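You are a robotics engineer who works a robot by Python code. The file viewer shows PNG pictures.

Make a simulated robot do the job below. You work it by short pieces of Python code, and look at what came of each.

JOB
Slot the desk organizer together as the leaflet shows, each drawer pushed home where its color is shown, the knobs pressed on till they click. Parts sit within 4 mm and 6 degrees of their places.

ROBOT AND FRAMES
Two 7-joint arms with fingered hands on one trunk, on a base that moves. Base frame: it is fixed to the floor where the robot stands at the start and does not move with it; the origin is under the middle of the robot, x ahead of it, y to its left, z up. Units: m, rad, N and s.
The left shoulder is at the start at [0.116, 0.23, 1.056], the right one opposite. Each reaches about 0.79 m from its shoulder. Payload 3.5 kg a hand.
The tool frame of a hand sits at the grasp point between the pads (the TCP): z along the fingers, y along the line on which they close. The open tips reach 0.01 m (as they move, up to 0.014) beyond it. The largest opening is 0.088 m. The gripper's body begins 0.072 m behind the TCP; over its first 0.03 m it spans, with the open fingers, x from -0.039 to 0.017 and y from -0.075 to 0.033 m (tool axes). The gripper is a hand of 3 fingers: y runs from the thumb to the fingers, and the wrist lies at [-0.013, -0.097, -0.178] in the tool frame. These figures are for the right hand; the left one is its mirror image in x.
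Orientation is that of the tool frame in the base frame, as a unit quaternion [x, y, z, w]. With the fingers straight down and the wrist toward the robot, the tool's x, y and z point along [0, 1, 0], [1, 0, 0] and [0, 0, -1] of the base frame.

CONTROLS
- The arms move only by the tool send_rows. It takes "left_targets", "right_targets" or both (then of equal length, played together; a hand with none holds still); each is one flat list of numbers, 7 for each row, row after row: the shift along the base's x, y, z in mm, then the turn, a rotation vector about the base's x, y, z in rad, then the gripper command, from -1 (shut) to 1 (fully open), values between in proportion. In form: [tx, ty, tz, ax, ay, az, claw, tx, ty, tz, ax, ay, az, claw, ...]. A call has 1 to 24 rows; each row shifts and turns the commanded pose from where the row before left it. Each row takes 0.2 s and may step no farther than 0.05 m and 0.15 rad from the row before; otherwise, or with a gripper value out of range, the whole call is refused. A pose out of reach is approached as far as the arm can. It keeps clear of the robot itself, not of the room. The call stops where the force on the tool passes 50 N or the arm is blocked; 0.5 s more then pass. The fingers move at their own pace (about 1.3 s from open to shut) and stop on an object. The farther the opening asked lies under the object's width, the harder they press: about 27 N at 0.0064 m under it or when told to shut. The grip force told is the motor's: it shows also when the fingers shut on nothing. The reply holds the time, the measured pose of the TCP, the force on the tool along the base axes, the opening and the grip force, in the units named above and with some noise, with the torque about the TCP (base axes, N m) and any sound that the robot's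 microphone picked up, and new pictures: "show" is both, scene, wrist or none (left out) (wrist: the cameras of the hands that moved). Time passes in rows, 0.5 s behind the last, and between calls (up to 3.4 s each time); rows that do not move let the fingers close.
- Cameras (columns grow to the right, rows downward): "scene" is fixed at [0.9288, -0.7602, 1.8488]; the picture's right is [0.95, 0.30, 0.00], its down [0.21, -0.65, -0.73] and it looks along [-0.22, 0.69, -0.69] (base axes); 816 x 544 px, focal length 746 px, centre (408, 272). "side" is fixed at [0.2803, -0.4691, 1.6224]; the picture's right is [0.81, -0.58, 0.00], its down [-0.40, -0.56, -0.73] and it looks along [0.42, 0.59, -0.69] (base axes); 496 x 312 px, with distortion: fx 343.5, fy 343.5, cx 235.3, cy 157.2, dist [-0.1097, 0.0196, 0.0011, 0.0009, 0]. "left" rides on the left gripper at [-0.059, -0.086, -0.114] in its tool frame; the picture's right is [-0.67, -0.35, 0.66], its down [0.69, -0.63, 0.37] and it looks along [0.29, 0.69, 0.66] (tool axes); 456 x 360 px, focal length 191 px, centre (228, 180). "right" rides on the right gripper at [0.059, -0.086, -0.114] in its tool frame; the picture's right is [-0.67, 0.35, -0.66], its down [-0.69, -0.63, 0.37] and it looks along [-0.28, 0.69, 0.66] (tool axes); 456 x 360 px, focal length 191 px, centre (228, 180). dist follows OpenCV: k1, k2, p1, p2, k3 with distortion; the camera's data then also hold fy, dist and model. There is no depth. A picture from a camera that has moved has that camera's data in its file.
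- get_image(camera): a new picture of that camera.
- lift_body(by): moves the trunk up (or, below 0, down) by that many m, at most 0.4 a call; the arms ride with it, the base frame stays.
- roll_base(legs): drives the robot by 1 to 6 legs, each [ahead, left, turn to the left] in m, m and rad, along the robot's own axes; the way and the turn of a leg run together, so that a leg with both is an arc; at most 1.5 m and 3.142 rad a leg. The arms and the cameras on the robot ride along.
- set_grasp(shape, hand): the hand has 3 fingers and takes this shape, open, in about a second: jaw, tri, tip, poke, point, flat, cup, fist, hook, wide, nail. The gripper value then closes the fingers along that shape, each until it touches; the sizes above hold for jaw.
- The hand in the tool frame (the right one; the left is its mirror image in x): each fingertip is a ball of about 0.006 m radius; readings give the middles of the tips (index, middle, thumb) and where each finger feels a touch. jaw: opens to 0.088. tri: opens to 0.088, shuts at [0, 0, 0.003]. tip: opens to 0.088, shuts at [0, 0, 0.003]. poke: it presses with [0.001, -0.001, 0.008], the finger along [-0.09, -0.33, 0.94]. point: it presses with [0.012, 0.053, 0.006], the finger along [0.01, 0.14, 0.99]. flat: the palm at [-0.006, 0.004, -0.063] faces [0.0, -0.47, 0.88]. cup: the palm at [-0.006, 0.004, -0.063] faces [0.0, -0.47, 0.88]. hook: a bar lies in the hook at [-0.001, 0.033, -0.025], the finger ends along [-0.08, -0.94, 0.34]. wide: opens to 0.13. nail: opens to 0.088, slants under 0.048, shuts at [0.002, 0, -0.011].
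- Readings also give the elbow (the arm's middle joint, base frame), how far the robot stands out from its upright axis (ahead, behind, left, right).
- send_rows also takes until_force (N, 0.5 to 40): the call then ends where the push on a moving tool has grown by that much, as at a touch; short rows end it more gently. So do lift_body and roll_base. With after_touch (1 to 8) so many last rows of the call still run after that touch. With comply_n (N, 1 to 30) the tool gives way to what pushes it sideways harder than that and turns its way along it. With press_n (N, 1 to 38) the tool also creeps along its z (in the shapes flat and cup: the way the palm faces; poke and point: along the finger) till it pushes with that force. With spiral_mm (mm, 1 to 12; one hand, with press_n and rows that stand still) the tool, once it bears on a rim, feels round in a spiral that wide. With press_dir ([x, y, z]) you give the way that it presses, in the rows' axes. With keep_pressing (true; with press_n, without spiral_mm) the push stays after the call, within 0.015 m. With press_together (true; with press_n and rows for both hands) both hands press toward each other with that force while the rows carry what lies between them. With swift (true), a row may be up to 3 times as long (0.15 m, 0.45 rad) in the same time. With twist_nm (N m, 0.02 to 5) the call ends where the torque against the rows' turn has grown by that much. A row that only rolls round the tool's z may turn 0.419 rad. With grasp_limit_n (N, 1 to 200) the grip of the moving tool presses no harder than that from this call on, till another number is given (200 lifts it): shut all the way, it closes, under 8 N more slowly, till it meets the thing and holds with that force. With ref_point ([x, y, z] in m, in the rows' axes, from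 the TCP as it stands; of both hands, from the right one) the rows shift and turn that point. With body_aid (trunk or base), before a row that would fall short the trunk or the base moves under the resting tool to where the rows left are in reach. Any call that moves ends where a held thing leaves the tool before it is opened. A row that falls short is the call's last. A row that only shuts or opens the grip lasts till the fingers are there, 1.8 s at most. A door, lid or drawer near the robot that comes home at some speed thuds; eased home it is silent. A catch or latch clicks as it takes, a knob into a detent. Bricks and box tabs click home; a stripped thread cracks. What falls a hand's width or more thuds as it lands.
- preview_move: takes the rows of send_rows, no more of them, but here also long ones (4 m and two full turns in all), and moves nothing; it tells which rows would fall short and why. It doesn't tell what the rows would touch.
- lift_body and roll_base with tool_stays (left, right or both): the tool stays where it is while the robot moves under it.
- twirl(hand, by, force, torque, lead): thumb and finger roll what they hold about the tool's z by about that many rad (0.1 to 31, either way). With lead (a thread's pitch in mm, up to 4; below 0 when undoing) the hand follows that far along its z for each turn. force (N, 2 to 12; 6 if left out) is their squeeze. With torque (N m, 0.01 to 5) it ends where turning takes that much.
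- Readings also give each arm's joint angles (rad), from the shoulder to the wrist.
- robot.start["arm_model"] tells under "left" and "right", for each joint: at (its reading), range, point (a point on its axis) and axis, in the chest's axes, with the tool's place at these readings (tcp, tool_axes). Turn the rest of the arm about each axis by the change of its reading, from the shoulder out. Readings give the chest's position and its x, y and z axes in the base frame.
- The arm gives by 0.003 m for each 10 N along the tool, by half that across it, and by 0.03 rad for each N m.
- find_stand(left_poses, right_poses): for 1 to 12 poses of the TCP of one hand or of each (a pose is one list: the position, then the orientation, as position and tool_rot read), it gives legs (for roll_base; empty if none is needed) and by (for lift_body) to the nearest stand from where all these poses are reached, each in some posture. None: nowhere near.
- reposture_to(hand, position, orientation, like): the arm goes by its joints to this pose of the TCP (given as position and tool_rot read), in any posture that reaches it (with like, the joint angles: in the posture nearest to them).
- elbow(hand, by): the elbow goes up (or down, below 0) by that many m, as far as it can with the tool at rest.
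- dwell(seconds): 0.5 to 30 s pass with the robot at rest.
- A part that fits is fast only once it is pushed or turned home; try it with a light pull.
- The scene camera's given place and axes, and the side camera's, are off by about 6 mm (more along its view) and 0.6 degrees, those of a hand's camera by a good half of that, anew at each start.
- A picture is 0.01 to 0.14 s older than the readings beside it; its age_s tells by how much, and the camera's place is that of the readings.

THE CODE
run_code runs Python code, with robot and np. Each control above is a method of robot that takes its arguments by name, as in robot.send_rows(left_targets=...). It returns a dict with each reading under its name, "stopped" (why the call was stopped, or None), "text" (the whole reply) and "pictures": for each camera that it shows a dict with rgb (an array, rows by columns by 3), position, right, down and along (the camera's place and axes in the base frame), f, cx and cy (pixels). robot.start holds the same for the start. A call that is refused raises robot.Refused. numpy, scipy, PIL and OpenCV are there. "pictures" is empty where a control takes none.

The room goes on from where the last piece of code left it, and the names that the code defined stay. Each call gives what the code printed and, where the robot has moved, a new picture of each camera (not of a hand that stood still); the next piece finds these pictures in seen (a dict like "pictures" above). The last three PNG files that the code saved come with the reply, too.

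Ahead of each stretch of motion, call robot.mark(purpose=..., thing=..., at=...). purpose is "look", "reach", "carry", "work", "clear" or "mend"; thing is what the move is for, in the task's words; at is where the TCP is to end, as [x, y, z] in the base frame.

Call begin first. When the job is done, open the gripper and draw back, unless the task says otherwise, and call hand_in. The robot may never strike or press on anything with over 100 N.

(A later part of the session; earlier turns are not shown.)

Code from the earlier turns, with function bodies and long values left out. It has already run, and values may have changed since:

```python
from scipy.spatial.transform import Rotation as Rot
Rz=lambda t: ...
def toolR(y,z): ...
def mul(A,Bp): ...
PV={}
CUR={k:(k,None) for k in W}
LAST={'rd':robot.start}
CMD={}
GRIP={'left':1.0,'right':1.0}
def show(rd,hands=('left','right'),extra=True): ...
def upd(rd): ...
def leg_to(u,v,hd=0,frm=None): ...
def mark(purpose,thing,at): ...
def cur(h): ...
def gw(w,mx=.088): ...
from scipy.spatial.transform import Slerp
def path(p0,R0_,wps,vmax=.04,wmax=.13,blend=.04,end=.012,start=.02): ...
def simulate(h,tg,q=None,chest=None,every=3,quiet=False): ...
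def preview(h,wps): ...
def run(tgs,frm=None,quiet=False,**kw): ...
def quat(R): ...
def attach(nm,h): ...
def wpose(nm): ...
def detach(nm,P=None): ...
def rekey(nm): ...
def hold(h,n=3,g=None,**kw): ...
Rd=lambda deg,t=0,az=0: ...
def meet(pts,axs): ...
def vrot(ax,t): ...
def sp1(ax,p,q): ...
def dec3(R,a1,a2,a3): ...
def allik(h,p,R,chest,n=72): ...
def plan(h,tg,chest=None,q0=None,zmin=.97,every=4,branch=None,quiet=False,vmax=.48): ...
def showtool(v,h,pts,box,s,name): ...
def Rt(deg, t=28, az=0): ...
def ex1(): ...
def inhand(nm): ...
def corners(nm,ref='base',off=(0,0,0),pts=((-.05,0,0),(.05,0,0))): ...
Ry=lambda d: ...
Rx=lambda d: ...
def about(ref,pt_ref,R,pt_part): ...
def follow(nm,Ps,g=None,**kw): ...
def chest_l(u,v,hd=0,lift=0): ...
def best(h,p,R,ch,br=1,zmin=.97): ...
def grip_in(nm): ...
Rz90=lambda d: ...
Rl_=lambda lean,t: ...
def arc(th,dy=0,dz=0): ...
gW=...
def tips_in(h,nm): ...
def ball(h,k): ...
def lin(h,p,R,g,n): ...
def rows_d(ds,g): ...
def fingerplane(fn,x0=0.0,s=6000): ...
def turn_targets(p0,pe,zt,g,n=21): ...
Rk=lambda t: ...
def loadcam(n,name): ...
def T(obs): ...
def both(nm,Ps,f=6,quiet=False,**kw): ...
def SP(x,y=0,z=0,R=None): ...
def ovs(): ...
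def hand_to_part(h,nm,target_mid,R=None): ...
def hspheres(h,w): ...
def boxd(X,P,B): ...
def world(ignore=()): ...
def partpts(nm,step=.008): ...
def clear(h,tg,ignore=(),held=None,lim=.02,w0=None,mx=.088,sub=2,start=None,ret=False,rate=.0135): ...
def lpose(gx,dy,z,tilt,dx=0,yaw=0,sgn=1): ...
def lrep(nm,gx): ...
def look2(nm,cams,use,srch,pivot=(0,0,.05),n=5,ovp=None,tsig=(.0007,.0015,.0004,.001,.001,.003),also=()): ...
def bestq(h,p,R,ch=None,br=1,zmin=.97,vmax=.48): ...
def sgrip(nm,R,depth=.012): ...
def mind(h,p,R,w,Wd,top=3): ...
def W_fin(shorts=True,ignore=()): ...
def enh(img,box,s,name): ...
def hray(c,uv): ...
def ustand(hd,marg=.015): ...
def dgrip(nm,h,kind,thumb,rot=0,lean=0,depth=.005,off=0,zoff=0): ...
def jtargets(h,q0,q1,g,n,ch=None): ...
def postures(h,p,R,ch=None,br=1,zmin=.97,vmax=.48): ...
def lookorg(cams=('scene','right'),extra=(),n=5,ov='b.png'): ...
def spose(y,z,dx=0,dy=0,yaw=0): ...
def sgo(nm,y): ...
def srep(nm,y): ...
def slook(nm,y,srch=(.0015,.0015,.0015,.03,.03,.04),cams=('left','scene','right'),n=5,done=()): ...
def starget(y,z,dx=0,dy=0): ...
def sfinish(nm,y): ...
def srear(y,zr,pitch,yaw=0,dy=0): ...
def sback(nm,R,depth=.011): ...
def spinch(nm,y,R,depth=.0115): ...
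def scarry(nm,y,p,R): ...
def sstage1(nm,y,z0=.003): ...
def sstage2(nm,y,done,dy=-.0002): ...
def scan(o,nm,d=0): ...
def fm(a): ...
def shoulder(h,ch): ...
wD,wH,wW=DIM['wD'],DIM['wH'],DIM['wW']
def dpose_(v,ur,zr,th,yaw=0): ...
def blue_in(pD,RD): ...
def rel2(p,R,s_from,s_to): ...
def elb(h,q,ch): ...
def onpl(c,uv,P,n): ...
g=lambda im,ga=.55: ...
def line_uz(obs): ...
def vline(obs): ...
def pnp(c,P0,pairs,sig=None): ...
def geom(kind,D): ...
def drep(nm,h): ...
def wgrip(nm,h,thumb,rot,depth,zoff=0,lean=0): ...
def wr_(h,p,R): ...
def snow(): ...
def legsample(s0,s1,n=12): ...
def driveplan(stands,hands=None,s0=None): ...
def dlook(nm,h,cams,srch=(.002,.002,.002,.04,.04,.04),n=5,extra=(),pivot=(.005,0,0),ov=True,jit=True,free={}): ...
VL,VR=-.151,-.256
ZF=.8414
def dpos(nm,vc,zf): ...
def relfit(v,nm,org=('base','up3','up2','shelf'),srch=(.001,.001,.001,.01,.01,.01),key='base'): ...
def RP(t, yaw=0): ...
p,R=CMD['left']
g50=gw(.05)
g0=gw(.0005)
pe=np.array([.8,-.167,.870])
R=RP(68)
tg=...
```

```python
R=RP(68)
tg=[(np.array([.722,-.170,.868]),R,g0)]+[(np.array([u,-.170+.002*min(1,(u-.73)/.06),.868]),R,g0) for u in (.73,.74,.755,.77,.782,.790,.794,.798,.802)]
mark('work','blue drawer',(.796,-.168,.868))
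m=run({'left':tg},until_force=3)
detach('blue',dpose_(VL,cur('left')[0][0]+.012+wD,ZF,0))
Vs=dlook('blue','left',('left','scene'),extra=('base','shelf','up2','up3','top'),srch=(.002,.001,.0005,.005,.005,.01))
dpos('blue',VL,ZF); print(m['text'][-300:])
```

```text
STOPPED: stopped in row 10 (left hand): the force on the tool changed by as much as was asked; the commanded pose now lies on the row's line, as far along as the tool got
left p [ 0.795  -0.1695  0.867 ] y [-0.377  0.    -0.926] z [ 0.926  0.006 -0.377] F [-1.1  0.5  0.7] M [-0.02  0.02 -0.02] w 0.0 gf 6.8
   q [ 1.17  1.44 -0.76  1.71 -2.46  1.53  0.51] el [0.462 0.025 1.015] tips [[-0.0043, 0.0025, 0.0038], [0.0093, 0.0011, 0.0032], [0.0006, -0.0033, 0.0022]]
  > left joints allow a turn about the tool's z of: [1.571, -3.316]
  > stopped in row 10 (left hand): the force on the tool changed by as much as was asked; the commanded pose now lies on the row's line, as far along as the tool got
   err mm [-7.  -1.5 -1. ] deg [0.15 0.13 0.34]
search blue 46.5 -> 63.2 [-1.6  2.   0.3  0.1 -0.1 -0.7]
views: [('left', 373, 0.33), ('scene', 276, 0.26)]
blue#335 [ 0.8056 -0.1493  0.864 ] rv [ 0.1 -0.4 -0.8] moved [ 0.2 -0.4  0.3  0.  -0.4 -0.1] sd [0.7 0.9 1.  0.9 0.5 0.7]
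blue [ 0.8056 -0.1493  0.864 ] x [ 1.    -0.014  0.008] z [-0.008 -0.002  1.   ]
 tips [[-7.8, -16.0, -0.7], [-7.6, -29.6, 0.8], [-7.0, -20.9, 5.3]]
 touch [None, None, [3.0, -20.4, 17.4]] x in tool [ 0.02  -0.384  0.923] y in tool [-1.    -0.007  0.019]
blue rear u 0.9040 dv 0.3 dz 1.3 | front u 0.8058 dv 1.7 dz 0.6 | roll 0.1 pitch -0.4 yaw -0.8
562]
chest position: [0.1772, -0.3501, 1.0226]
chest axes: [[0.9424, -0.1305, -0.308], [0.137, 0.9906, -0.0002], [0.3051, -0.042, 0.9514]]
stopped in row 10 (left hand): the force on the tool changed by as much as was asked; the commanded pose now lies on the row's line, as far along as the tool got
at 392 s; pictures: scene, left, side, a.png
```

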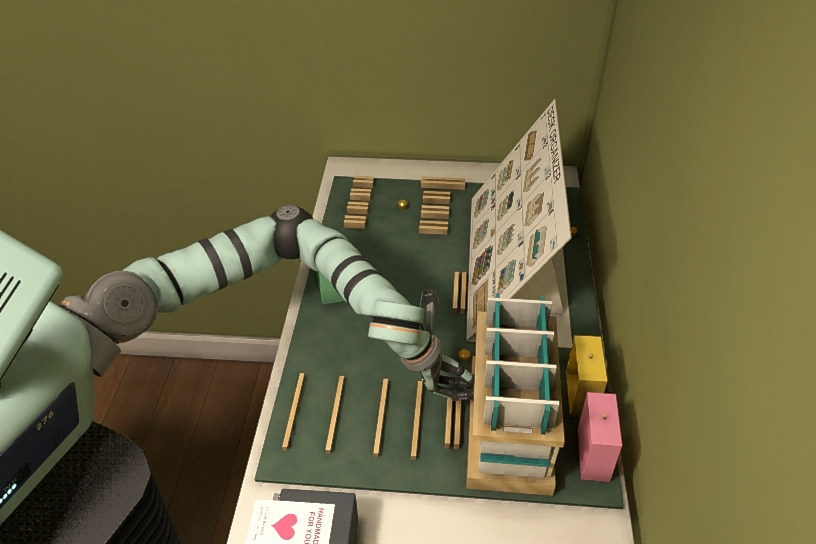

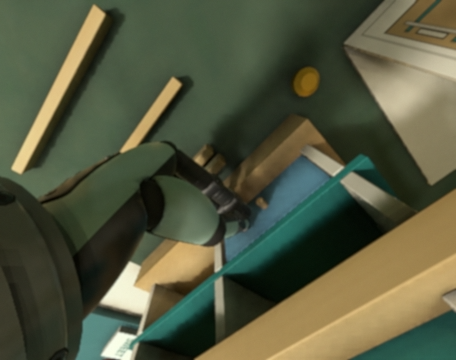

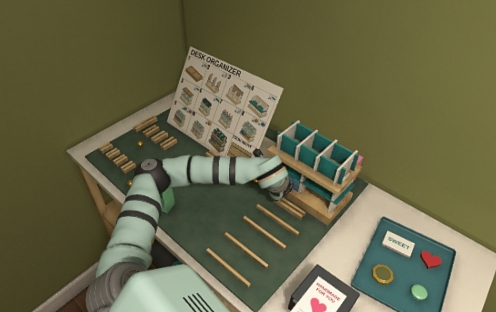

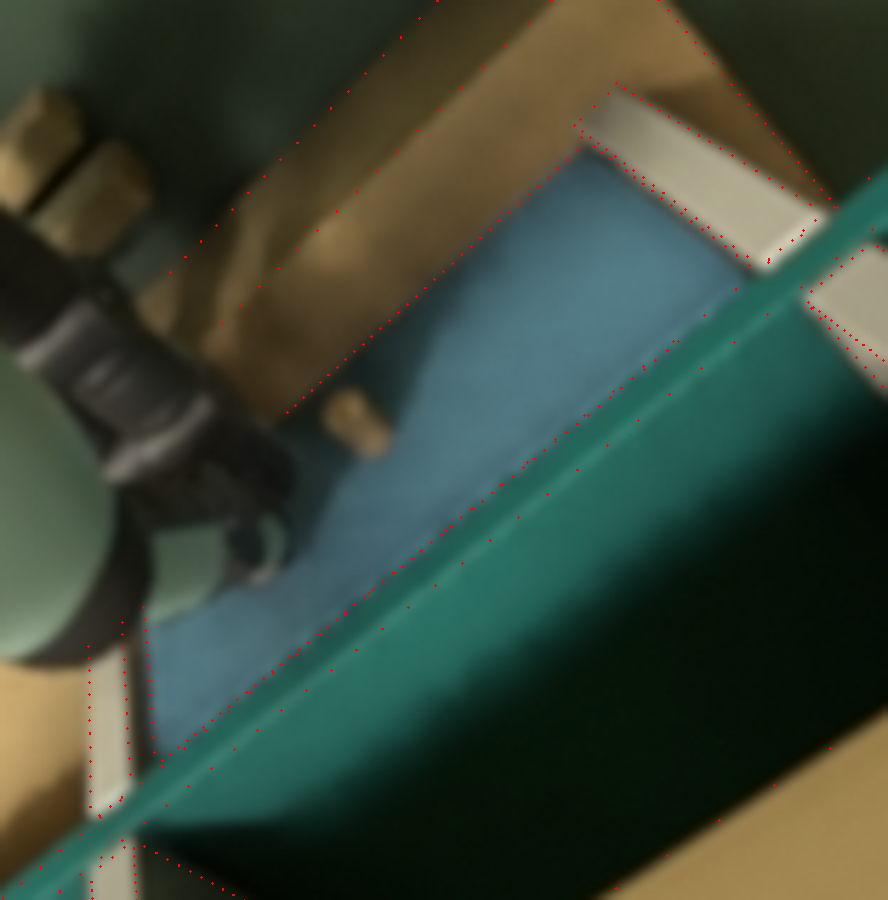

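```python
detach('blue',dpose_(VL,.9045,ZF,0))
GY=wgrip('yellow','left',1,-11,.010); pY,RY=mul(wpose('yellow'),GY)
GP=wgrip('pink','left',-1,-14,.010); pP,RPk=mul(wpose('pink'),GP)
print(pY.round(4),wr_('left',pY,RY).round(3),pP.round(4),wr_('left',pP,RPk).round(3))
for S in ((.128,-.375,-42),(.128,-.40,-35),(.128,-.37,-50),(.13,-.34,-60)):
    ch=chest_l(*S,-.01); print(S,shoulder('left',ch).round(3),[bestq('left',p+[0,0,dz],R,ch) for p,R in ((pY,RY),(pP,RPk)) for dz in (0,.04)])
    for th,pt,ur in ((20,31,.797),(0,31,.80),(0,31,.87)):
        P=dpose_(VR,ur,ZF+.001,th); R=Ry(pt-11)@(mul(dpose_(VR,ur,ZF,0),GY)[1]); p=P[0]+P[1]@GY[0]
        print('    ',p.round(3),wr_('left',p,R).round(3),bestq('left',p,R,ch,zmin=.95),fm(mind('left',p,R,.0946,world(('yellow',)),2)))
```

```text
[ 0.9766 -0.1273  0.8991] [ 0.93  -0.225  1.071] [ 0.9864 -0.2449  0.8989] [ 0.928 -0.34   1.068]
(0.128, -0.375, -42) [ 0.363 -0.264  1.014] ['0.56(q4 0.9 q7 -1.6)', '0.49(q4 0.8 q7 -1.8)', '0.55(q4 0.9 q7 -1.5)', '0.53(q4 0.9 q7 -1.6)']
     [ 0.721 -0.256  0.892] [ 0.575 -0.159  0.995]   --   [(63.5, 'riser', 'cam'), (64.7, 'holdB', 'thumb')]
     [ 0.712 -0.256  0.863] [ 0.566 -0.159  0.966]   --   [(33.2, 'riser', 'cam'), (38.7, 'rails', 'thumb')]
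     [ 0.782 -0.256  0.863] [ 0.636 -0.159  0.966] 0.22(q4 2.3 q7 1.9) [(7.7, 'up1', 'mid'), (10.5, 'base', 'idx')]
(0.128, -0.4, -35) [ 0.348 -0.261  1.014] ['0.61(q4 0.7 q7 -1.7)', '0.58(q4 0.7 q7 -1.8)', '0.60(q4 0.7 q7 -2.4)', '0.56(q4 0.7 q7 -2.4)']
     [ 0.721 -0.256  0.892] [ 0.575 -0.159  0.995] 0.04(q4 2.5 q7 1.5) [(63.5, 'riser', 'cam'), (64.7, 'holdB', 'thumb')]
     [ 0.712 -0.256  0.863] [ 0.566 -0.159  0.966] 0.03(q4 2.5 q7 1.2) [(33.2, 'riser', 'cam'), (38.7, 'rails', 'thumb')]
     [ 0.782 -0.256  0.863] [ 0.636 -0.159  0.966] 0.27(q4 2.2 q7 1.9) [(7.7, 'up1', 'mid'), (10.5, 'base', 'idx')]
(0.128, -0.37, -50) [ 0.377 -0.293  1.014] ['0.57(q4 0.9 q7 -1.6)', '0.60(q4 0.9 q7 -1.7)', '0.50(q4 1.0 q7 -1.5)', '0.43(q4 1.0 q7 -1.6)']
     [ 0.721 -0.256  0.892] [ 0.575 -0.159  0.995]   --   [(63.5, 'riser', 'cam'), (64.7, 'holdB', 'thumb')]
     [ 0.712 -0.256  0.863] [ 0.566 -0.159  0.966]   --   [(33.2, 'riser', 'cam'), (38.7, 'rails', 'thumb')]
     [ 0.782 -0.256  0.863] [ 0.636 -0.159  0.966] 0.24(q4 2.3 q7 1.7) [(7.7, 'up1', 'mid'), (10.5, 'base', 'idx')]
(0.13, -0.34, -60) [ 0.388 -0.307  1.014] ['0.55(q4 1.0 q7 -1.6)', '0.52(q4 1.0 q7 -1.7)', '0.63(q4 1.1 q7 -1.4)', '0.58(q4 1.1 q7 -1.5)']
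     [ 0.721 -0.256  0.892] [ 0.575 -0.159  0.995] 0.04(q4 2.5 q7 -1.6) [(63.5, 'riser', 'cam'), (64.7, 'holdB', 'thumb')]
     [ 0.712 -0.256  0.863] [ 0.566 -0.159  0.966] 0.04(q4 2.5 q7 -1.6) [(33.2, 'riser', 'cam'), (38.7, 'rails', 'thumb')]
     [ 0.782 -0.256  0.863] [ 0.636 -0.159  0.966] 0.17(q4 2.3 q7 -1.5) [(7.7, 'up1', 'mid'), (10.5, 'base', 'idx')]
at 392 s; pictures: none, as the robot has not moved
```

```python
SL=(.128,-.40,-35.)
p,R=cur('left'); RH=Ry(-14)@RY; pH=np.array([.735,-.15,1.055])
Rm=Slerp([0,1],Rot.from_matrix([R,RH]))([.12,.55]).as_matrix()
tg=path(p,R,[(p+[-.03,0,.006],R,g0),(p+[-.065,0,.04],Rm[0],gw(.02)),(np.array([.72,-.16,.97]),Rm[1],gw(.06)),(pH,RH,1.)],vmax=.035,wmax=.14,blend=.015,start=.012,end=.016)
print(len(tg)); clear('left',tg,lim=.03); q=simulate('left',tg,every=4)
g104=gW(.104)
def rear_in(pG,RG,p0,R0_):
    return path(p0,R0_,[(np.array([.90,pG[1]-.003,1.05]),Ry(-14)@RG,g104),(pG+[-.010,0,.095],Ry(-10)@RG,g104),(pG+[0,0,.04],Ry(-1)@RG,g104),(pG+[0,0,.022],RG,g104)],vmax=.04,blend=.02,start=.014,end=.008)
t2=rear_in(pY,RY,pH,RH); clear('left',t2,start=(pH,RH),w0=.13,mx=.13,lim=.03)
chL=chest_l(*SL,-.01)
Q,E,mg=postures('left',pH,RH,chL); qq=Q[np.abs(Q-q).sum(1).argmin()]; print(qq.round(2))
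simulate('left',t2,q=qq,chest=chL,every=3)
r_=clear('left',tg[1:],lim=.03,ret=True,start=tg[0][:2]); assert min(v[0] for v in r_.values())>.002
mark('clear','blue drawer',pH); m=run({'left':tg})
mark('reach','yellow drawer',pY)
rd=upd(robot.set_grasp(shape='wide',hand='left')); GRIP['left']=1.
rd=upd(robot.roll_base(legs=[leg_to(SL[0],SL[1],np.radians(SL[2]))],tool_stays='left')); print(rd['stopped']); show(rd,['left']); print(snow())
```

```text
15
left clear: blue 5.4(thumb@0), shelf 8.5(thumb@0), base 11.1(mid@0), up2 18.3(mid@0), holdB 20.4(mid@0)
0 ok [ 0.784 -0.17   0.869] q [ 1.16  1.45 -0.76  1.74 -2.46  1.53  0.53] el [0.46 0.03 1.02] wr [ 0.66 -0.18  1.03]
4 ok [ 0.727 -0.166  0.927] q [ 1.39  1.58 -0.88  1.89 -2.43  1.9   0.05] el [0.45 0.03 1.07] wr [ 0.62 -0.2   1.1 ]
8 ok [ 0.721 -0.159  0.975] q [ 1.77  1.55 -1.18  1.79 -2.63  2.3  -0.71] el [0.46 0.01 1.1 ] wr [ 0.63 -0.22  1.15]
12 ok [ 0.732 -0.152  1.036] q [ 2.23  1.46 -1.63  1.62 -2.81  2.5  -1.45] el [ 0.46 -0.02  1.16] wr [ 0.65 -0.24  1.2 ]
14 ok [ 0.735 -0.15   1.055] q [ 2.37  1.42 -1.78  1.58 -2.81  2.49 -1.62] el [ 0.46 -0.03  1.17] wr [ 0.65 -0.25  1.21]
left clear: yellow 6.6(mid@10), pink 8.9(thumb@10), bwall 15.3(cam@10), s3 19.7(wrist@10), longB 25.5(mid@5), s4 29.9(palm@8)
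[ 1.45  2.24 -0.87  2.12 -2.76  2.56 -1.63]
0 ok [ 0.748 -0.148  1.055] q [ 1.43  2.26 -0.84  2.06 -2.76  2.55 -1.7 ] el [ 0.48 -0.03  1.16] wr [ 0.66 -0.25  1.21]
3 ok [ 0.851 -0.136  1.051] q [ 0.9   2.02 -0.39  1.61 -2.81  2.38 -1.77] el [ 0.54 -0.07  1.14] wr [ 0.77 -0.23  1.21]
4 FAIL [ 0.889 -0.132  1.049] q [ 2.03  1.88 -1.46  1.48 -2.81  2.4  -1.89] el [ 0.57 -0.08  1.13] wr [ 0.8  -0.23  1.21]
5 FAIL [ 0.921 -0.129  1.032] q [ 2.19  1.79 -1.74  1.3  -2.81  2.18 -1.77] el [ 0.59 -0.1   1.13] wr [ 0.84 -0.23  1.19]
6 ok [ 0.95  -0.128  1.008] q [ 2.09  1.69 -1.75  1.12 -2.68  2.02 -1.73] el [ 0.61 -0.13  1.13] wr [ 0.87 -0.23  1.17]
9 ok [ 0.977 -0.127  0.929] q [ 1.85  1.44 -1.74  0.69 -2.43  1.87 -1.85] el [ 0.64 -0.19  1.09] wr [ 0.93 -0.22  1.1 ]
10 ok [ 0.977 -0.127  0.921] q [ 1.83  1.44 -1.74  0.69 -2.42  1.86 -1.84] el [ 0.65 -0.19  1.09] wr [ 0.93 -0.22  1.09]
left p [ 0.7349 -0.1486  1.0548] y [-0.005  1.    -0.009] z [ 0.418 -0.006 -0.909] F [ 0.8  0.8 -0.5] M [-0.04 -0.    0.01] w 0.0868 gf 0.1
   q [ 2.5   1.41 -1.96  1.58 -2.67  2.38 -1.53] el [ 0.447 -0.035  1.19 ] tips [[-0.0051, 0.0467, 0.0031], [0.0091, 0.0499, 0.0021], [0.0001, -0.0497, 0.0014]]
  > left joints allow a turn about the tool's z of: [1.92, -4.363]
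   err mm [-0.1  1.4 -0.2] deg [-0.46  0.31  0.02]
None
left p [ 0.7363 -0.1492  1.0554] y [-0.008  1.    -0.008] z [ 0.42  -0.004 -0.908] F [ 0.2 -0.6  0.2] M [-0.   -0.01  0.  ] w 0.1289 gf 0.1
   q [ 2.81  1.7  -2.21  1.84 -2.89  2.61 -1.68] el [ 0.475 -0.021  1.171] tips [[-0.0047, 0.0714, -0.0118], [0.0105, 0.0708, -0.0111], [0.0002, -0.0711, -0.0135]]
  > cut short: leg 1
(np.float64(0.07842592873167062), np.float64(-0.372397682192807), np.float64(-25.776480894016263))
at 398 s; pictures: scene, right, left, side
```

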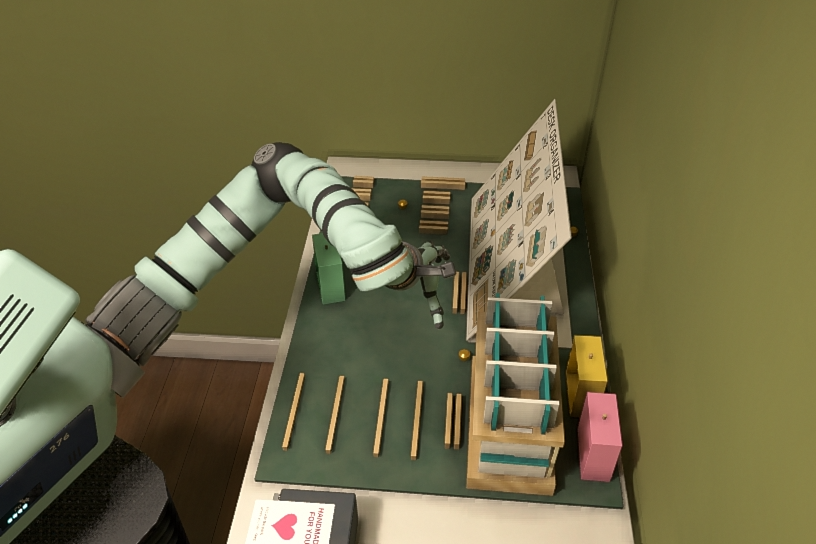

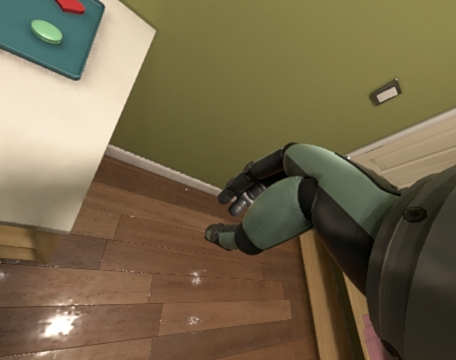

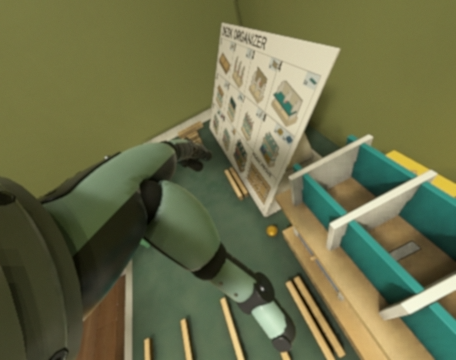

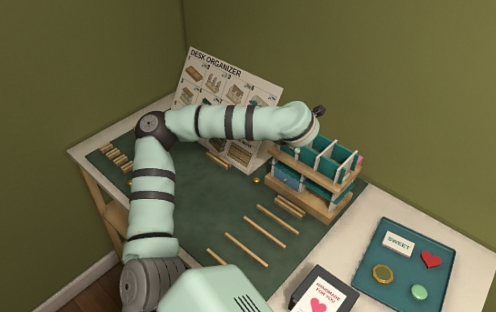

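```python
qn=np.array(LAST['rd']['left_joint angles']); p,R=cur('left')
for SLx in ((.128,-.40,-35.),(.135,-.375,-30.),(.135,-.35,-35.),(.13,-.33,-42.)):
    ch=chest_l(*SLx,-.01); pe,Re=rel2(p,R,snow(),SLx); print('---',SLx,pe.round(3),shoulder('left',ch).round(3))
    t2=path(pe,Re,[(np.array([.93,pY[1]-.03,1.035]),Ry(-10)@Rz(-.05)@RY,g104),(pY+[-.006,-.003,.085],Ry(-7)@RY,g104),(pY+[0,0,.04],Ry(-1)@RY,g104),(pY+[0,0,.022],RY,g104)],vmax=.04,blend=.02,start=.014,end=.008)
    clear('left',t2,start=(pe,Re),w0=.13,mx=.13,lim=.03)
    q=simulate('left',t2+[(pY,RY,g104)],q=qn,chest=ch,every=3)
    print(preview if False else '')
```

```text
--- (0.128, -0.4, -35.0) [ 0.813 -0.285  1.055] [ 0.348 -0.261  1.014]
left clear: yellow 6.6(mid@10), pink 8.9(thumb@10), bwall 15.3(cam@10), s4 16.2(mid@5), longB 17.7(mid@4), s2 19.0(thumb@4), s3 19.7(wrist@10), s1 28.8(thumb@2), longA 29.7(mid@0)
0 ok [ 0.822 -0.276  1.054] q [ 2.84  1.69 -2.28  1.8  -2.81  2.51 -1.61] el [ 0.57 -0.12  1.18] wr [ 0.72 -0.36  1.21]
3 ok [ 0.887 -0.204  1.042] q [ 2.7   1.72 -2.27  1.5  -2.73  2.25 -1.68] el [ 0.58 -0.11  1.16] wr [ 0.8  -0.29  1.2 ]
6 ok [ 0.955 -0.14   1.003] q [ 2.36  1.58 -2.19  1.03 -2.42  1.89 -1.68] el [ 0.61 -0.15  1.15] wr [ 0.88 -0.24  1.17]
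9 ok [ 0.977 -0.127  0.928] q [ 2.01  1.41 -2.12  0.69 -2.14  1.75 -1.78] el [ 0.64 -0.2   1.11] wr [ 0.93 -0.22  1.1 ]
11 ok [ 0.977 -0.127  0.899] q [ 1.94  1.41 -2.1   0.71 -2.11  1.69 -1.72] el [ 0.65 -0.19  1.1 ] wr [ 0.93 -0.22  1.07]

--- (0.135, -0.375, -30.0) [ 0.807 -0.201  1.055] [ 0.342 -0.217  1.014]
left clear: yellow 6.6(mid@9), pink 8.9(thumb@9), s4 15.0(mid@4), bwall 15.3(cam@9), longB 17.9(mid@3), s3 19.7(wrist@9), s2 20.0(thumb@3), longA 27.8(mid@1)
0 ok [ 0.819 -0.197  1.053] q [ 2.77  1.68 -2.22  1.79 -2.81  2.51 -1.61] el [ 0.56 -0.06  1.18] wr [ 0.73 -0.29  1.21]
3 ok [ 0.908 -0.165  1.039] q [ 2.48  1.54 -2.1   1.34 -2.6   2.15 -1.63] el [ 0.59 -0.1   1.17] wr [ 0.83 -0.26  1.2 ]
6 ok [ 0.971 -0.13   0.973] q [ 2.12  1.35 -2.01  0.84 -2.35  1.89 -1.7 ] el [ 0.63 -0.15  1.13] wr [ 0.91 -0.23  1.14]
9 ok [ 0.977 -0.127  0.921] q [ 1.97  1.25 -1.97  0.67 -2.25  1.84 -1.77] el [ 0.65 -0.17  1.1 ] wr [ 0.93 -0.22  1.09]
10 ok [ 0.977 -0.127  0.899] q [ 1.92  1.25 -1.95  0.69 -2.24  1.8  -1.72] el [ 0.65 -0.17  1.09] wr [ 0.93 -0.22  1.07]

--- (0.135, -0.35, -35.0) [ 0.82  -0.235  1.055] [ 0.355 -0.211  1.014]
left clear: yellow 6.6(mid@9), pink 8.9(thumb@9), bwall 15.3(cam@9), s4 15.5(mid@4), longB 18.1(mid@3), s2 19.0(thumb@3), s3 19.7(wrist@9)
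0 ok [ 0.83  -0.228  1.054] q [ 2.81  1.69 -2.26  1.79 -2.81  2.51 -1.61] el [ 0.58 -0.07  1.18] wr [ 0.73 -0.31  1.21]
3 ok [ 0.909 -0.172  1.039] q [ 2.58  1.62 -2.19  1.41 -2.66  2.22 -1.64] el [ 0.6  -0.09  1.17] wr [ 0.82 -0.26  1.2 ]
6 ok [ 0.971 -0.13   0.974] q [ 2.2   1.47 -2.1   0.95 -2.37  1.91 -1.65] el [ 0.64 -0.13  1.14] wr [ 0.91 -0.23  1.14]
9 ok [ 0.977 -0.127  0.921] q [ 2.02  1.38 -2.06  0.81 -2.24  1.85 -1.7 ] el [ 0.65 -0.15  1.11] wr [ 0.93 -0.22  1.09]
10 ok [ 0.977 -0.127  0.899] q [ 1.97  1.38 -2.04  0.83 -2.22  1.81 -1.64] el [ 0.65 -0.15  1.1 ] wr [ 0.93 -0.22  1.07]

--- (0.13, -0.33, -42.0) [ 0.824 -0.299  1.055] [ 0.365 -0.219  1.014]
left clear: yellow 6.6(mid@10), pink 8.9(thumb@10), bwall 15.3(cam@10), s4 17.1(mid@5), longB 19.0(mid@3), s2 19.2(thumb@4), s3 19.7(wrist@10), s1 28.2(thumb@2)
0 ok [ 0.832 -0.289  1.054] q [ 2.87  1.69 -2.31  1.81 -2.81  2.51 -1.61] el [ 0.61 -0.1   1.18] wr [ 0.72 -0.36  1.21]
3 ok [ 0.891 -0.21   1.043] q [ 2.88  1.75 -2.43  1.55 -2.8   2.36 -1.68] el [ 0.61 -0.09  1.16] wr [ 0.8 -0.3  1.2]
6 ok [ 0.955 -0.141  1.004] q [ 2.55  1.67 -2.36  1.15 -2.51  2.02 -1.63] el [ 0.62 -0.11  1.16] wr [ 0.88 -0.24  1.17]
9 ok [ 0.977 -0.127  0.928] q [ 2.16  1.53 -2.28  0.88 -2.18  1.81 -1.65] el [ 0.65 -0.15  1.13] wr [ 0.93 -0.22  1.1 ]
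11 ok [ 0.977 -0.127  0.899] q [ 2.08  1.53 -2.26  0.9  -2.13  1.74 -1.59] el [ 0.66 -0.15  1.12] wr [ 0.93 -0.22  1.07]
at 398 s; pictures: none, as the robot has not moved
```

```python
SL=(.131,-.368,-32.)
legs,TG,ss=driveplan([SL]); r_=clear('left',TG['left'],w0=.13,mx=.13,lim=.05,ret=True); print(r_); assert min(v[0] for v in r_.values())>.012
mark('reach','yellow drawer',pY)
rd=upd(robot.roll_base(legs=legs)); print(rd['stopped']); print(snow())
pe,Re=cur('left')
t2=path(pe,Re,[(np.array([.93,pY[1]-.025,1.04]),Ry(-10)@Rz(-.04)@RY,g104),(pY+[-.006,-.003,.09],Ry(-7)@RY,g104),(pY+[0,0,.04],Ry(-1)@RY,g104),(pY+[0,0,.022],RY,g104)],vmax=.04,blend=.02,start=.014,end=.008)
r_=clear('left',t2,w0=.13,mx=.13,lim=.03,ret=True); print({k:round(v[0]*1e3,1) for k,v in r_.items()}); assert min(v[0] for v in r_.values())>.005
simulate('left',t2,every=3)
m=run({'left':t2})
rekey('pink')
Vs=dlook('yellow','left',('left','scene'),extra=('pink','top'),srch=(.0015,.0015,.0004,.002,.002,.015),free={CUR['pink'][0]:(.001,.001,.0004,.002,.002,.01)})
```

```text
{'s4': (np.float64(0.036559111907666385), 'mid', 8), 's2': (np.float64(0.047545989757151116), 'thumb', 6), 'longA': (np.float64(0.0308843386081366), 'mid', 11), 's1': (np.float64(0.03843483347132931), 'thumb', 11), 's3': (np.float64(0.03735651022667961), 'mid', 11)}
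None
(np.float64(0.13395176485796453), np.float64(-0.3696918509940902), np.float64(-32.422791317533814))
{'longA': np.float64(28.8), 'longB': np.float64(21.2), 's2': np.float64(23.9), 's4': np.float64(18.2), 'bwall': np.float64(15.3), 'yellow': np.float64(6.6), 's3': np.float64(19.7), 'pink': np.float64(8.9)}
0 ok [ 0.819 -0.211  1.053] q [ 2.79  1.68 -2.23  1.79 -2.81  2.51 -1.62] el [ 0.56 -0.06  1.18] wr [ 0.73 -0.3   1.21]
3 ok [ 0.906 -0.165  1.043] q [ 2.52  1.57 -2.14  1.34 -2.62  2.17 -1.65] el [ 0.59 -0.1   1.17] wr [ 0.82 -0.26  1.2 ]
6 ok [ 0.972 -0.13   0.975] q [ 2.13  1.37 -2.03  0.82 -2.34  1.89 -1.72] el [ 0.63 -0.15  1.13] wr [ 0.91 -0.23  1.14]
9 ok [ 0.977 -0.127  0.921] q [ 1.96  1.28 -2.    0.66 -2.24  1.84 -1.77] el [ 0.65 -0.17  1.1 ] wr [ 0.93 -0.22  1.09]
left p [ 0.9759 -0.1258  0.9218] y [-0.008  1.     0.003] z [ 0.192  0.005 -0.981] F [0.3 0.5 0.3] M [-0.01  0.03 -0.02] w 0.1045 gf 0.2
   q [ 1.97  1.31 -1.95  0.7  -2.3   1.87 -1.77] el [ 0.645 -0.168  1.102] tips [[-0.0047, 0.0581, -0.003], [0.008, 0.058, -0.0014], [0.0, -0.0579, -0.0034]]
  > left joints allow a turn about the tool's z of: [1.571, 0.0]
   err mm [-0.7  1.5  0.7] deg [ 0.2  -0.1   0.14]
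search yellow 253.4 -> 279.2 [ 0.9  0.6 -0.5  0.   0.1  0.2]
views: [('left', 131, 0.16), ('scene', 234, 0.17)]
yellow#338 [ 0.976  -0.1263  0.9079] rv [ 127.6    0.1 -126.7] moved [-0.5  0.4 -0.4 -0.2 -0.5 -0.3] sd [0.3 0.4 0.5 0.2 0.2 0.2]
pink#337 [ 0.9855 -0.245   0.9086] rv [ 1.2 90.  -1.2] moved [ 0.1 -0.1 -0.1 -0.   0.   0.1] sd [0.2 0.3 0.3 0.1 0.1 0.2]
yellow [ 0.976  -0.1263  0.9079] x [ 0.007 -0.002 -1.   ] z [-1.    -0.003 -0.007]
 tips [[-18.0, -58.6, -3.8], [-14.1, -58.5, 8.4], [-16.9, 57.4, 0.4]]
 touch [None, None, [-7.0, 17.7, -1.0]] x in tool [ 0.186 -0.006  0.983] y in tool [ 0.003 -1.    -0.006]
at 403 s; pictures: scene, right, left, side, a.png, b.png
```

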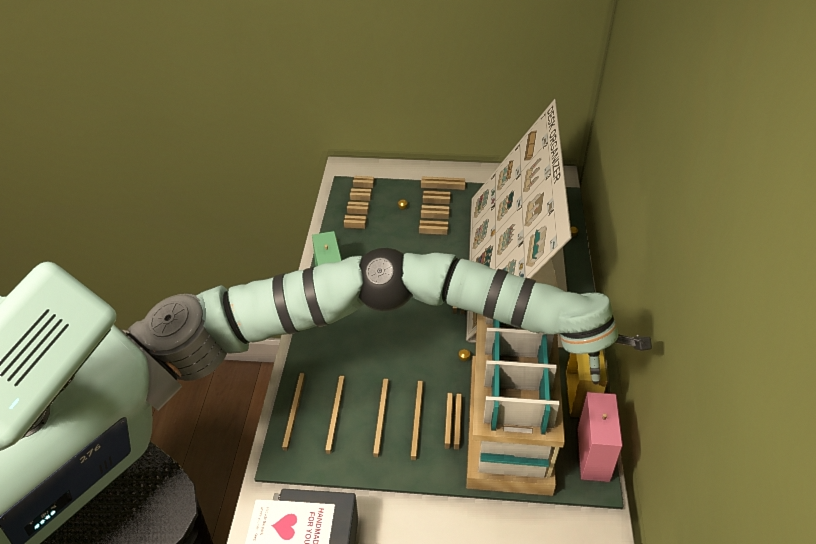

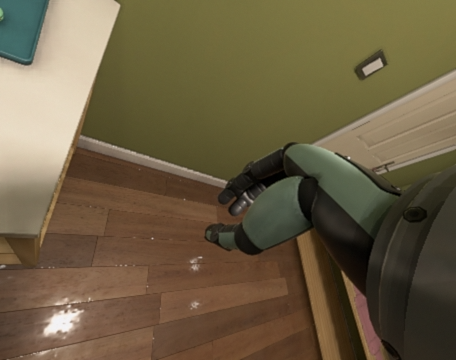

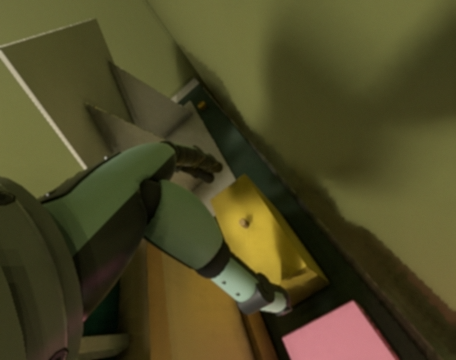

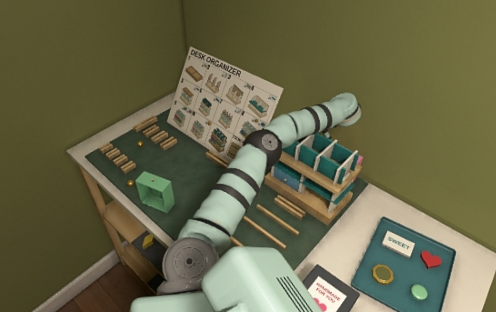

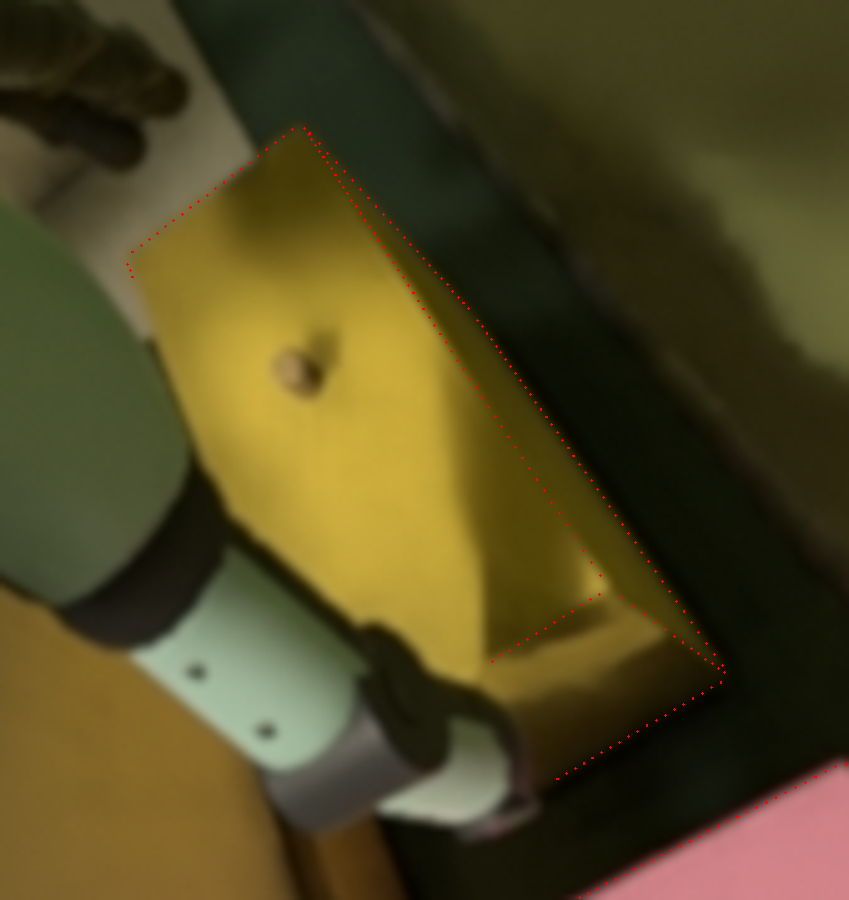

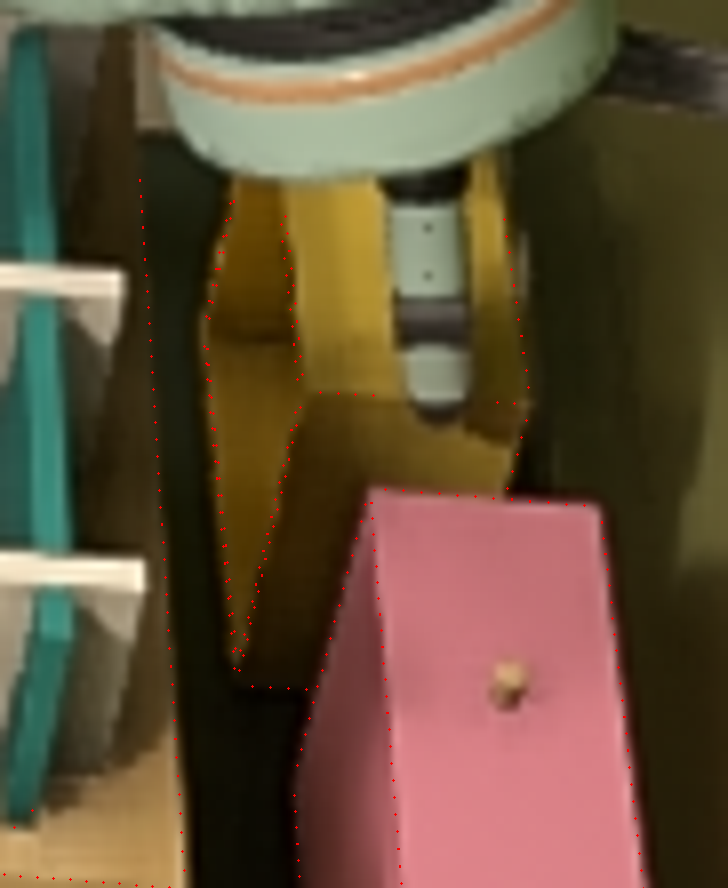

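```python
VK4=Vs[0]
Py=wpose('yellow'); PV[CUR['yellow'][0]]=(np.array([.9757,-.1266,.9086]),wpose('yellow')[1]); Ry0=np.c_[[0,0,-1.],[.005,-1,0],[-1,-.005,0]]; PV[CUR['yellow'][0]]=(np.array([.9757,-.1266,.9086]),toolR((.005,-1,0),(-1,-.005,0)))
GY=wgrip('yellow','left',1,-11,.0115); pY,RY=mul(wpose('yellow'),GY); pY=pY+[0,-.0005,0]
tg=[(pY+[0,0,z],RY,g104) for z in (.016,.009,.003,0)]
clear('left',tg,w0=.104,mx=.13,lim=.03)
m=run({'left':tg},until_force=4)
print(tips_in('left','yellow').tolist())
if m['stopped'] is None:
    gC=gW(.084); mark('carry','yellow drawer',(.78,VR,.864))
    m=hold('left',3,g=gC,grasp_limit_n=7)
    Vs=dlook('yellow','left',('left','scene'),extra=('pink',),srch=(.0015,.0015,.001,.02,.02,.02))
```

```text
left clear: pink 3.6(thumb@3), yellow 3.7(idx@1), s3 9.2(wrist@3), s2 14.2(wrist@3), bwall 15.3(cam@0), longB 16.5(wrist@3), top 23.7(palm@3)
left p [ 0.9774 -0.1274  0.8967] y [-0.001  1.     0.   ] z [ 0.192  0.    -0.981] F [ 0.4 -0.2  0.7] M [-0.04 -0.02  0.03] w 0.1045 gf 0.1
   q [ 1.92  1.32 -1.92  0.74 -2.28  1.82 -1.71] el [ 0.647 -0.163  1.093] tips [[-0.0047, 0.0581, -0.003], [0.008, 0.058, -0.0014], [0.0, -0.0579, -0.0034]]
  > left joints allow a turn about the tool's z of: [1.745, -0.175]
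   err mm [ 0.7 -0.3 -0.6] deg [ 0.   -0.08 -0.2 ]
[[8.1, -57.3, -5.9], [12.1, -57.2, 6.2], [8.6, 58.7, -0.8]]
left p [ 0.9766 -0.1277  0.898 ] y [-0.001  1.     0.   ] z [ 0.192  0.    -0.981] F [-1.1 -0.4  1.9] M [ 0.01  0.01 -0.01] w 0.0931 gf 7.1
   q [ 1.92  1.32 -1.92  0.74 -2.28  1.82 -1.71] el [ 0.647 -0.163  1.093] tips [[-0.0051, 0.0529, -0.0004], [0.0088, 0.0513, 0.0025], [0.0006, -0.0532, 0.0002]]
  > left_mean force: [0.0, -0.17, 1.47]
  > left_touch: [[-0.0061, 0.0484, -0.009], [0.0088, 0.0481, 0.0017], [-0.0001, -0.0458, -0.0096]]
  > right_mean force: [-0.05, -0.08, -0.09]
  > left joints allow a turn about the tool's z of: [1.745, -0.175]
   err mm [-0.8 -0.2  1.3] deg [0. 0. 0.]
search yellow 240.9 -> 244.3 [ 0.3  0.3  0.4  0.   0.2 -0.5]
views: [('left', 131, 0.12), ('scene', 113, 0.11)]
yellow#339 [ 0.9758 -0.1264  0.9092] rv [ 127.6   -0.1 -127. ] moved [-0.2 -0.1  0.1 -0.1 -0.4  0.2] sd [0.3 0.2 0.6 0.2 0.2 0.2]
yellow [ 0.9758 -0.1264  0.9092] x [ 0.005 -0.001 -1.   ] z [-1.     0.    -0.005]
 tips [[9.8, -51.7, -5.6], [15.2, -50.1, 7.5], [11.5, 54.4, -0.3]]
 touch [[1.2, -47.2, -5.0], [14.5, -46.9, 7.6], [1.8, 47.0, 0.9]] x in tool [ 0.188 -0.001  0.982] y in tool [ 0.002 -1.    -0.001]
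at 406 s; pictures: scene, left, side, a.png, b.png
```

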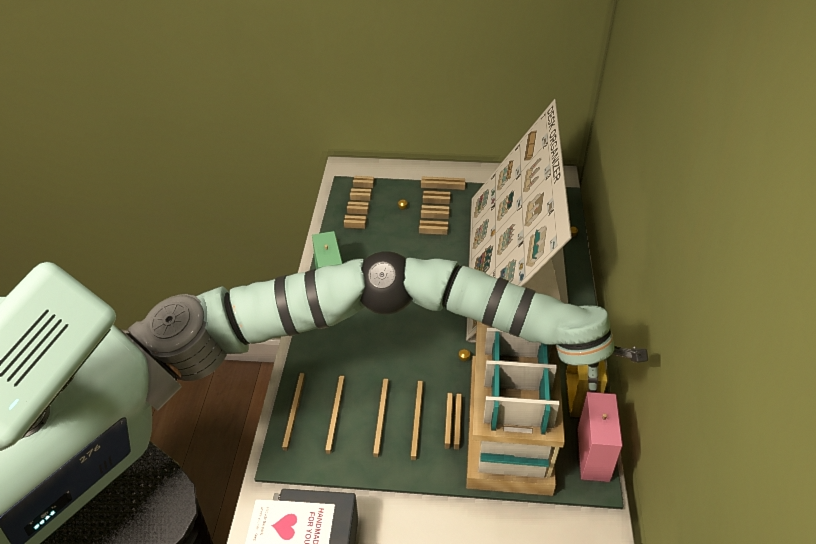

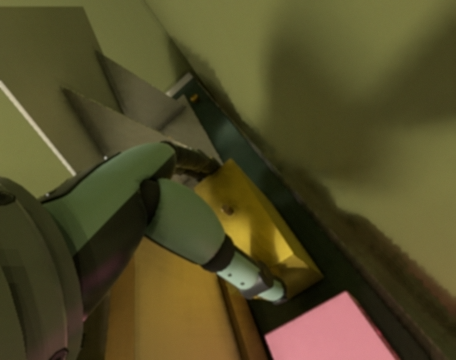

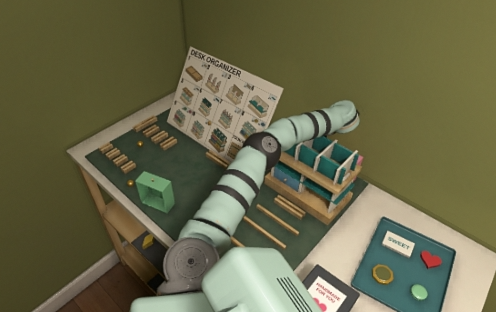

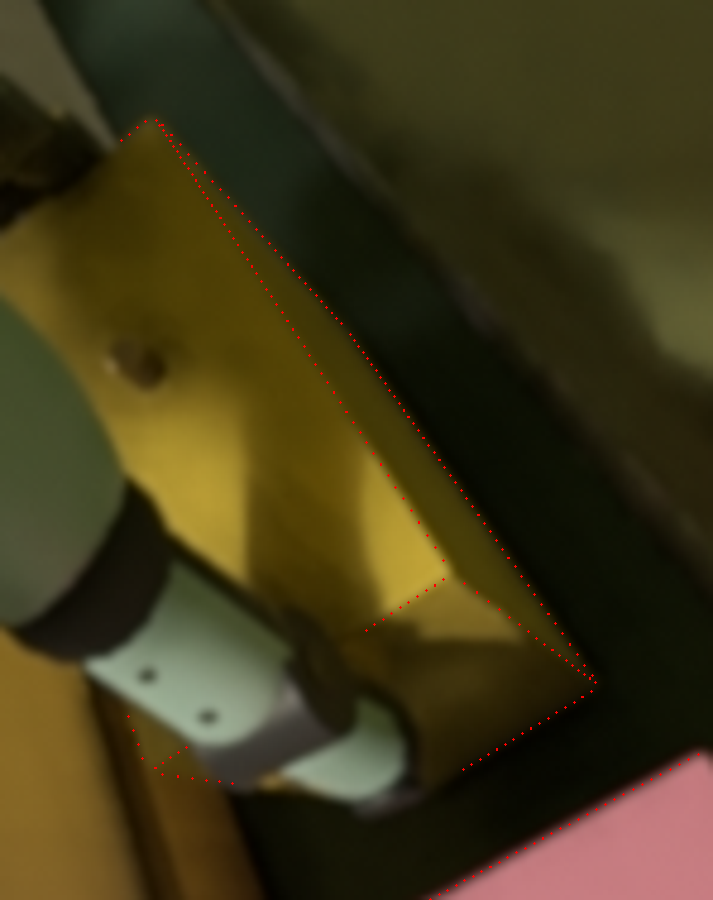

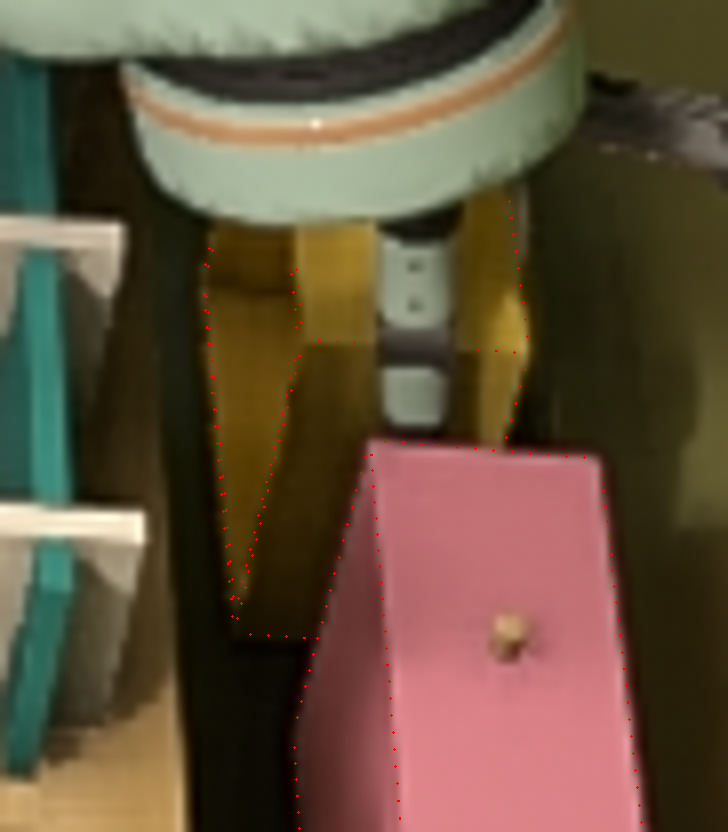

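```python
attach('yellow','left'); p,R=CMD['left']
t1=[(p+[0,0,z],R,gC) for z in (.004,.012,.022)]
def rear_out(p,R,vend):
    return path(p,R,[(np.array([p[0]-.008,p[1],.99]),Ry(-7)@R,gC),(np.array([.955,p[1],1.06]),Ry(-15)@Rz(.05)@R,gC),(np.array([.918,vend,1.117]),Ry(-19)@Rz(.2)@R,gC)],vmax=.035,blend=.02,start=.018,end=.014)
t2=rear_out(t1[-1][0],R,-.14)
clear('left',t1+t2,held='yellow',lim=.03); q=simulate('left',t1+t2,every=2)
m=run({'left':t1},grasp_limit_n=10)
Vs=dlook('yellow','left',('left','scene'),extra=('pink',),srch=(.0015,.0015,.001,.02,.02,.02))
```

```text
left clear: table* 1.5(held@0), pink 7.7(thumb@0), s3 9.7(wrist@0), bwall 15.1(cam@0), s2 15.4(wrist@0), longB 17.5(wrist@0), s4* 20.5(held@10), pink* 23.5(held@5), top 24.6(palm@0), longB* 28.9(held@10)
0 ok [ 0.977 -0.127  0.901] q [ 1.9   1.29 -1.92  0.68 -2.27  1.81 -1.74] el [ 0.65 -0.17  1.09] wr [ 0.93 -0.22  1.07]
2 ok [ 0.977 -0.127  0.919] q [ 1.94  1.28 -1.93  0.66 -2.28  1.85 -1.78] el [ 0.65 -0.17  1.1 ] wr [ 0.93 -0.22  1.09]
4 ok [ 0.972 -0.127  0.965] q [ 2.08  1.37 -1.97  0.81 -2.37  1.89 -1.72] el [ 0.63 -0.15  1.13] wr [ 0.91 -0.22  1.13]
6 ok [ 0.961 -0.127  1.029] q [ 2.27  1.46 -2.01  0.95 -2.5   1.98 -1.68] el [ 0.62 -0.13  1.15] wr [ 0.88 -0.23  1.19]
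8 ok [ 0.938 -0.133  1.087] q [ 2.47  1.49 -2.08  1.04 -2.64  2.16 -1.66] el [ 0.6  -0.12  1.18] wr [ 0.85 -0.23  1.24]
10 ok [ 0.918 -0.14   1.117] q [ 2.59  1.47 -2.14  1.07 -2.72  2.3  -1.67] el [ 0.59 -0.12  1.19] wr [ 0.84 -0.24  1.27]
left p [ 0.9777 -0.1288  0.9186] y [-0.001  1.     0.   ] z [ 0.192  0.    -0.981] F [-0.3 -0.5 -1.2] M [ 0.01 -0.    0.  ] w 0.0921 gf 10.0
   q [ 1.96  1.3  -1.94  0.7  -2.29  1.86 -1.77] el [ 0.647 -0.168  1.103] tips [[-0.0055, 0.0533, 0.0013], [0.0088, 0.0513, 0.0025], [0.0006, -0.0532, 0.0002]]
  > left_touch: [[-0.0058, 0.0472, -0.0065], [0.0088, 0.0467, 0.0021], [-0.0001, -0.0466, -0.009]]
  > left joints allow a turn about the tool's z of: [1.571, 0.0]
   err mm [ 0.3 -1.4 -0.1] deg [0. 0. 0.]
search yellow 136.7 -> 247.5 [ 0.1 -0.4  2.   0.4  3.6  0.2]
views: [('left', 105, 0.13), ('scene', 116, 0.11)]
yellow#341 [-0.0015  0.0019 -0.0087] rv [-141.6    0.1 -110.5] moved [ 0.   1.   0.4 -0.1 -0.4 -0.1] sd [0.3 0.2 0.5 0.2 0.2 0.3]
yellow [ 0.9775 -0.1269  0.9274] x [-0.052 -0.005 -0.999] z [-0.999  0.003  0.052]
 tips [[8.5, -51.5, -6.1], [13.1, -49.4, 7.5], [9.4, 55.1, -0.3]]
 touch [[0.9, -45.3, -4.5], [12.8, -44.8, 7.6], [0.3, 48.5, 1.3]] x in tool [ 0.243 -0.005  0.97 ] y in tool [ 0.003 -1.    -0.006]
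at 407 s; pictures: scene, left, side, a.png, b.png
```

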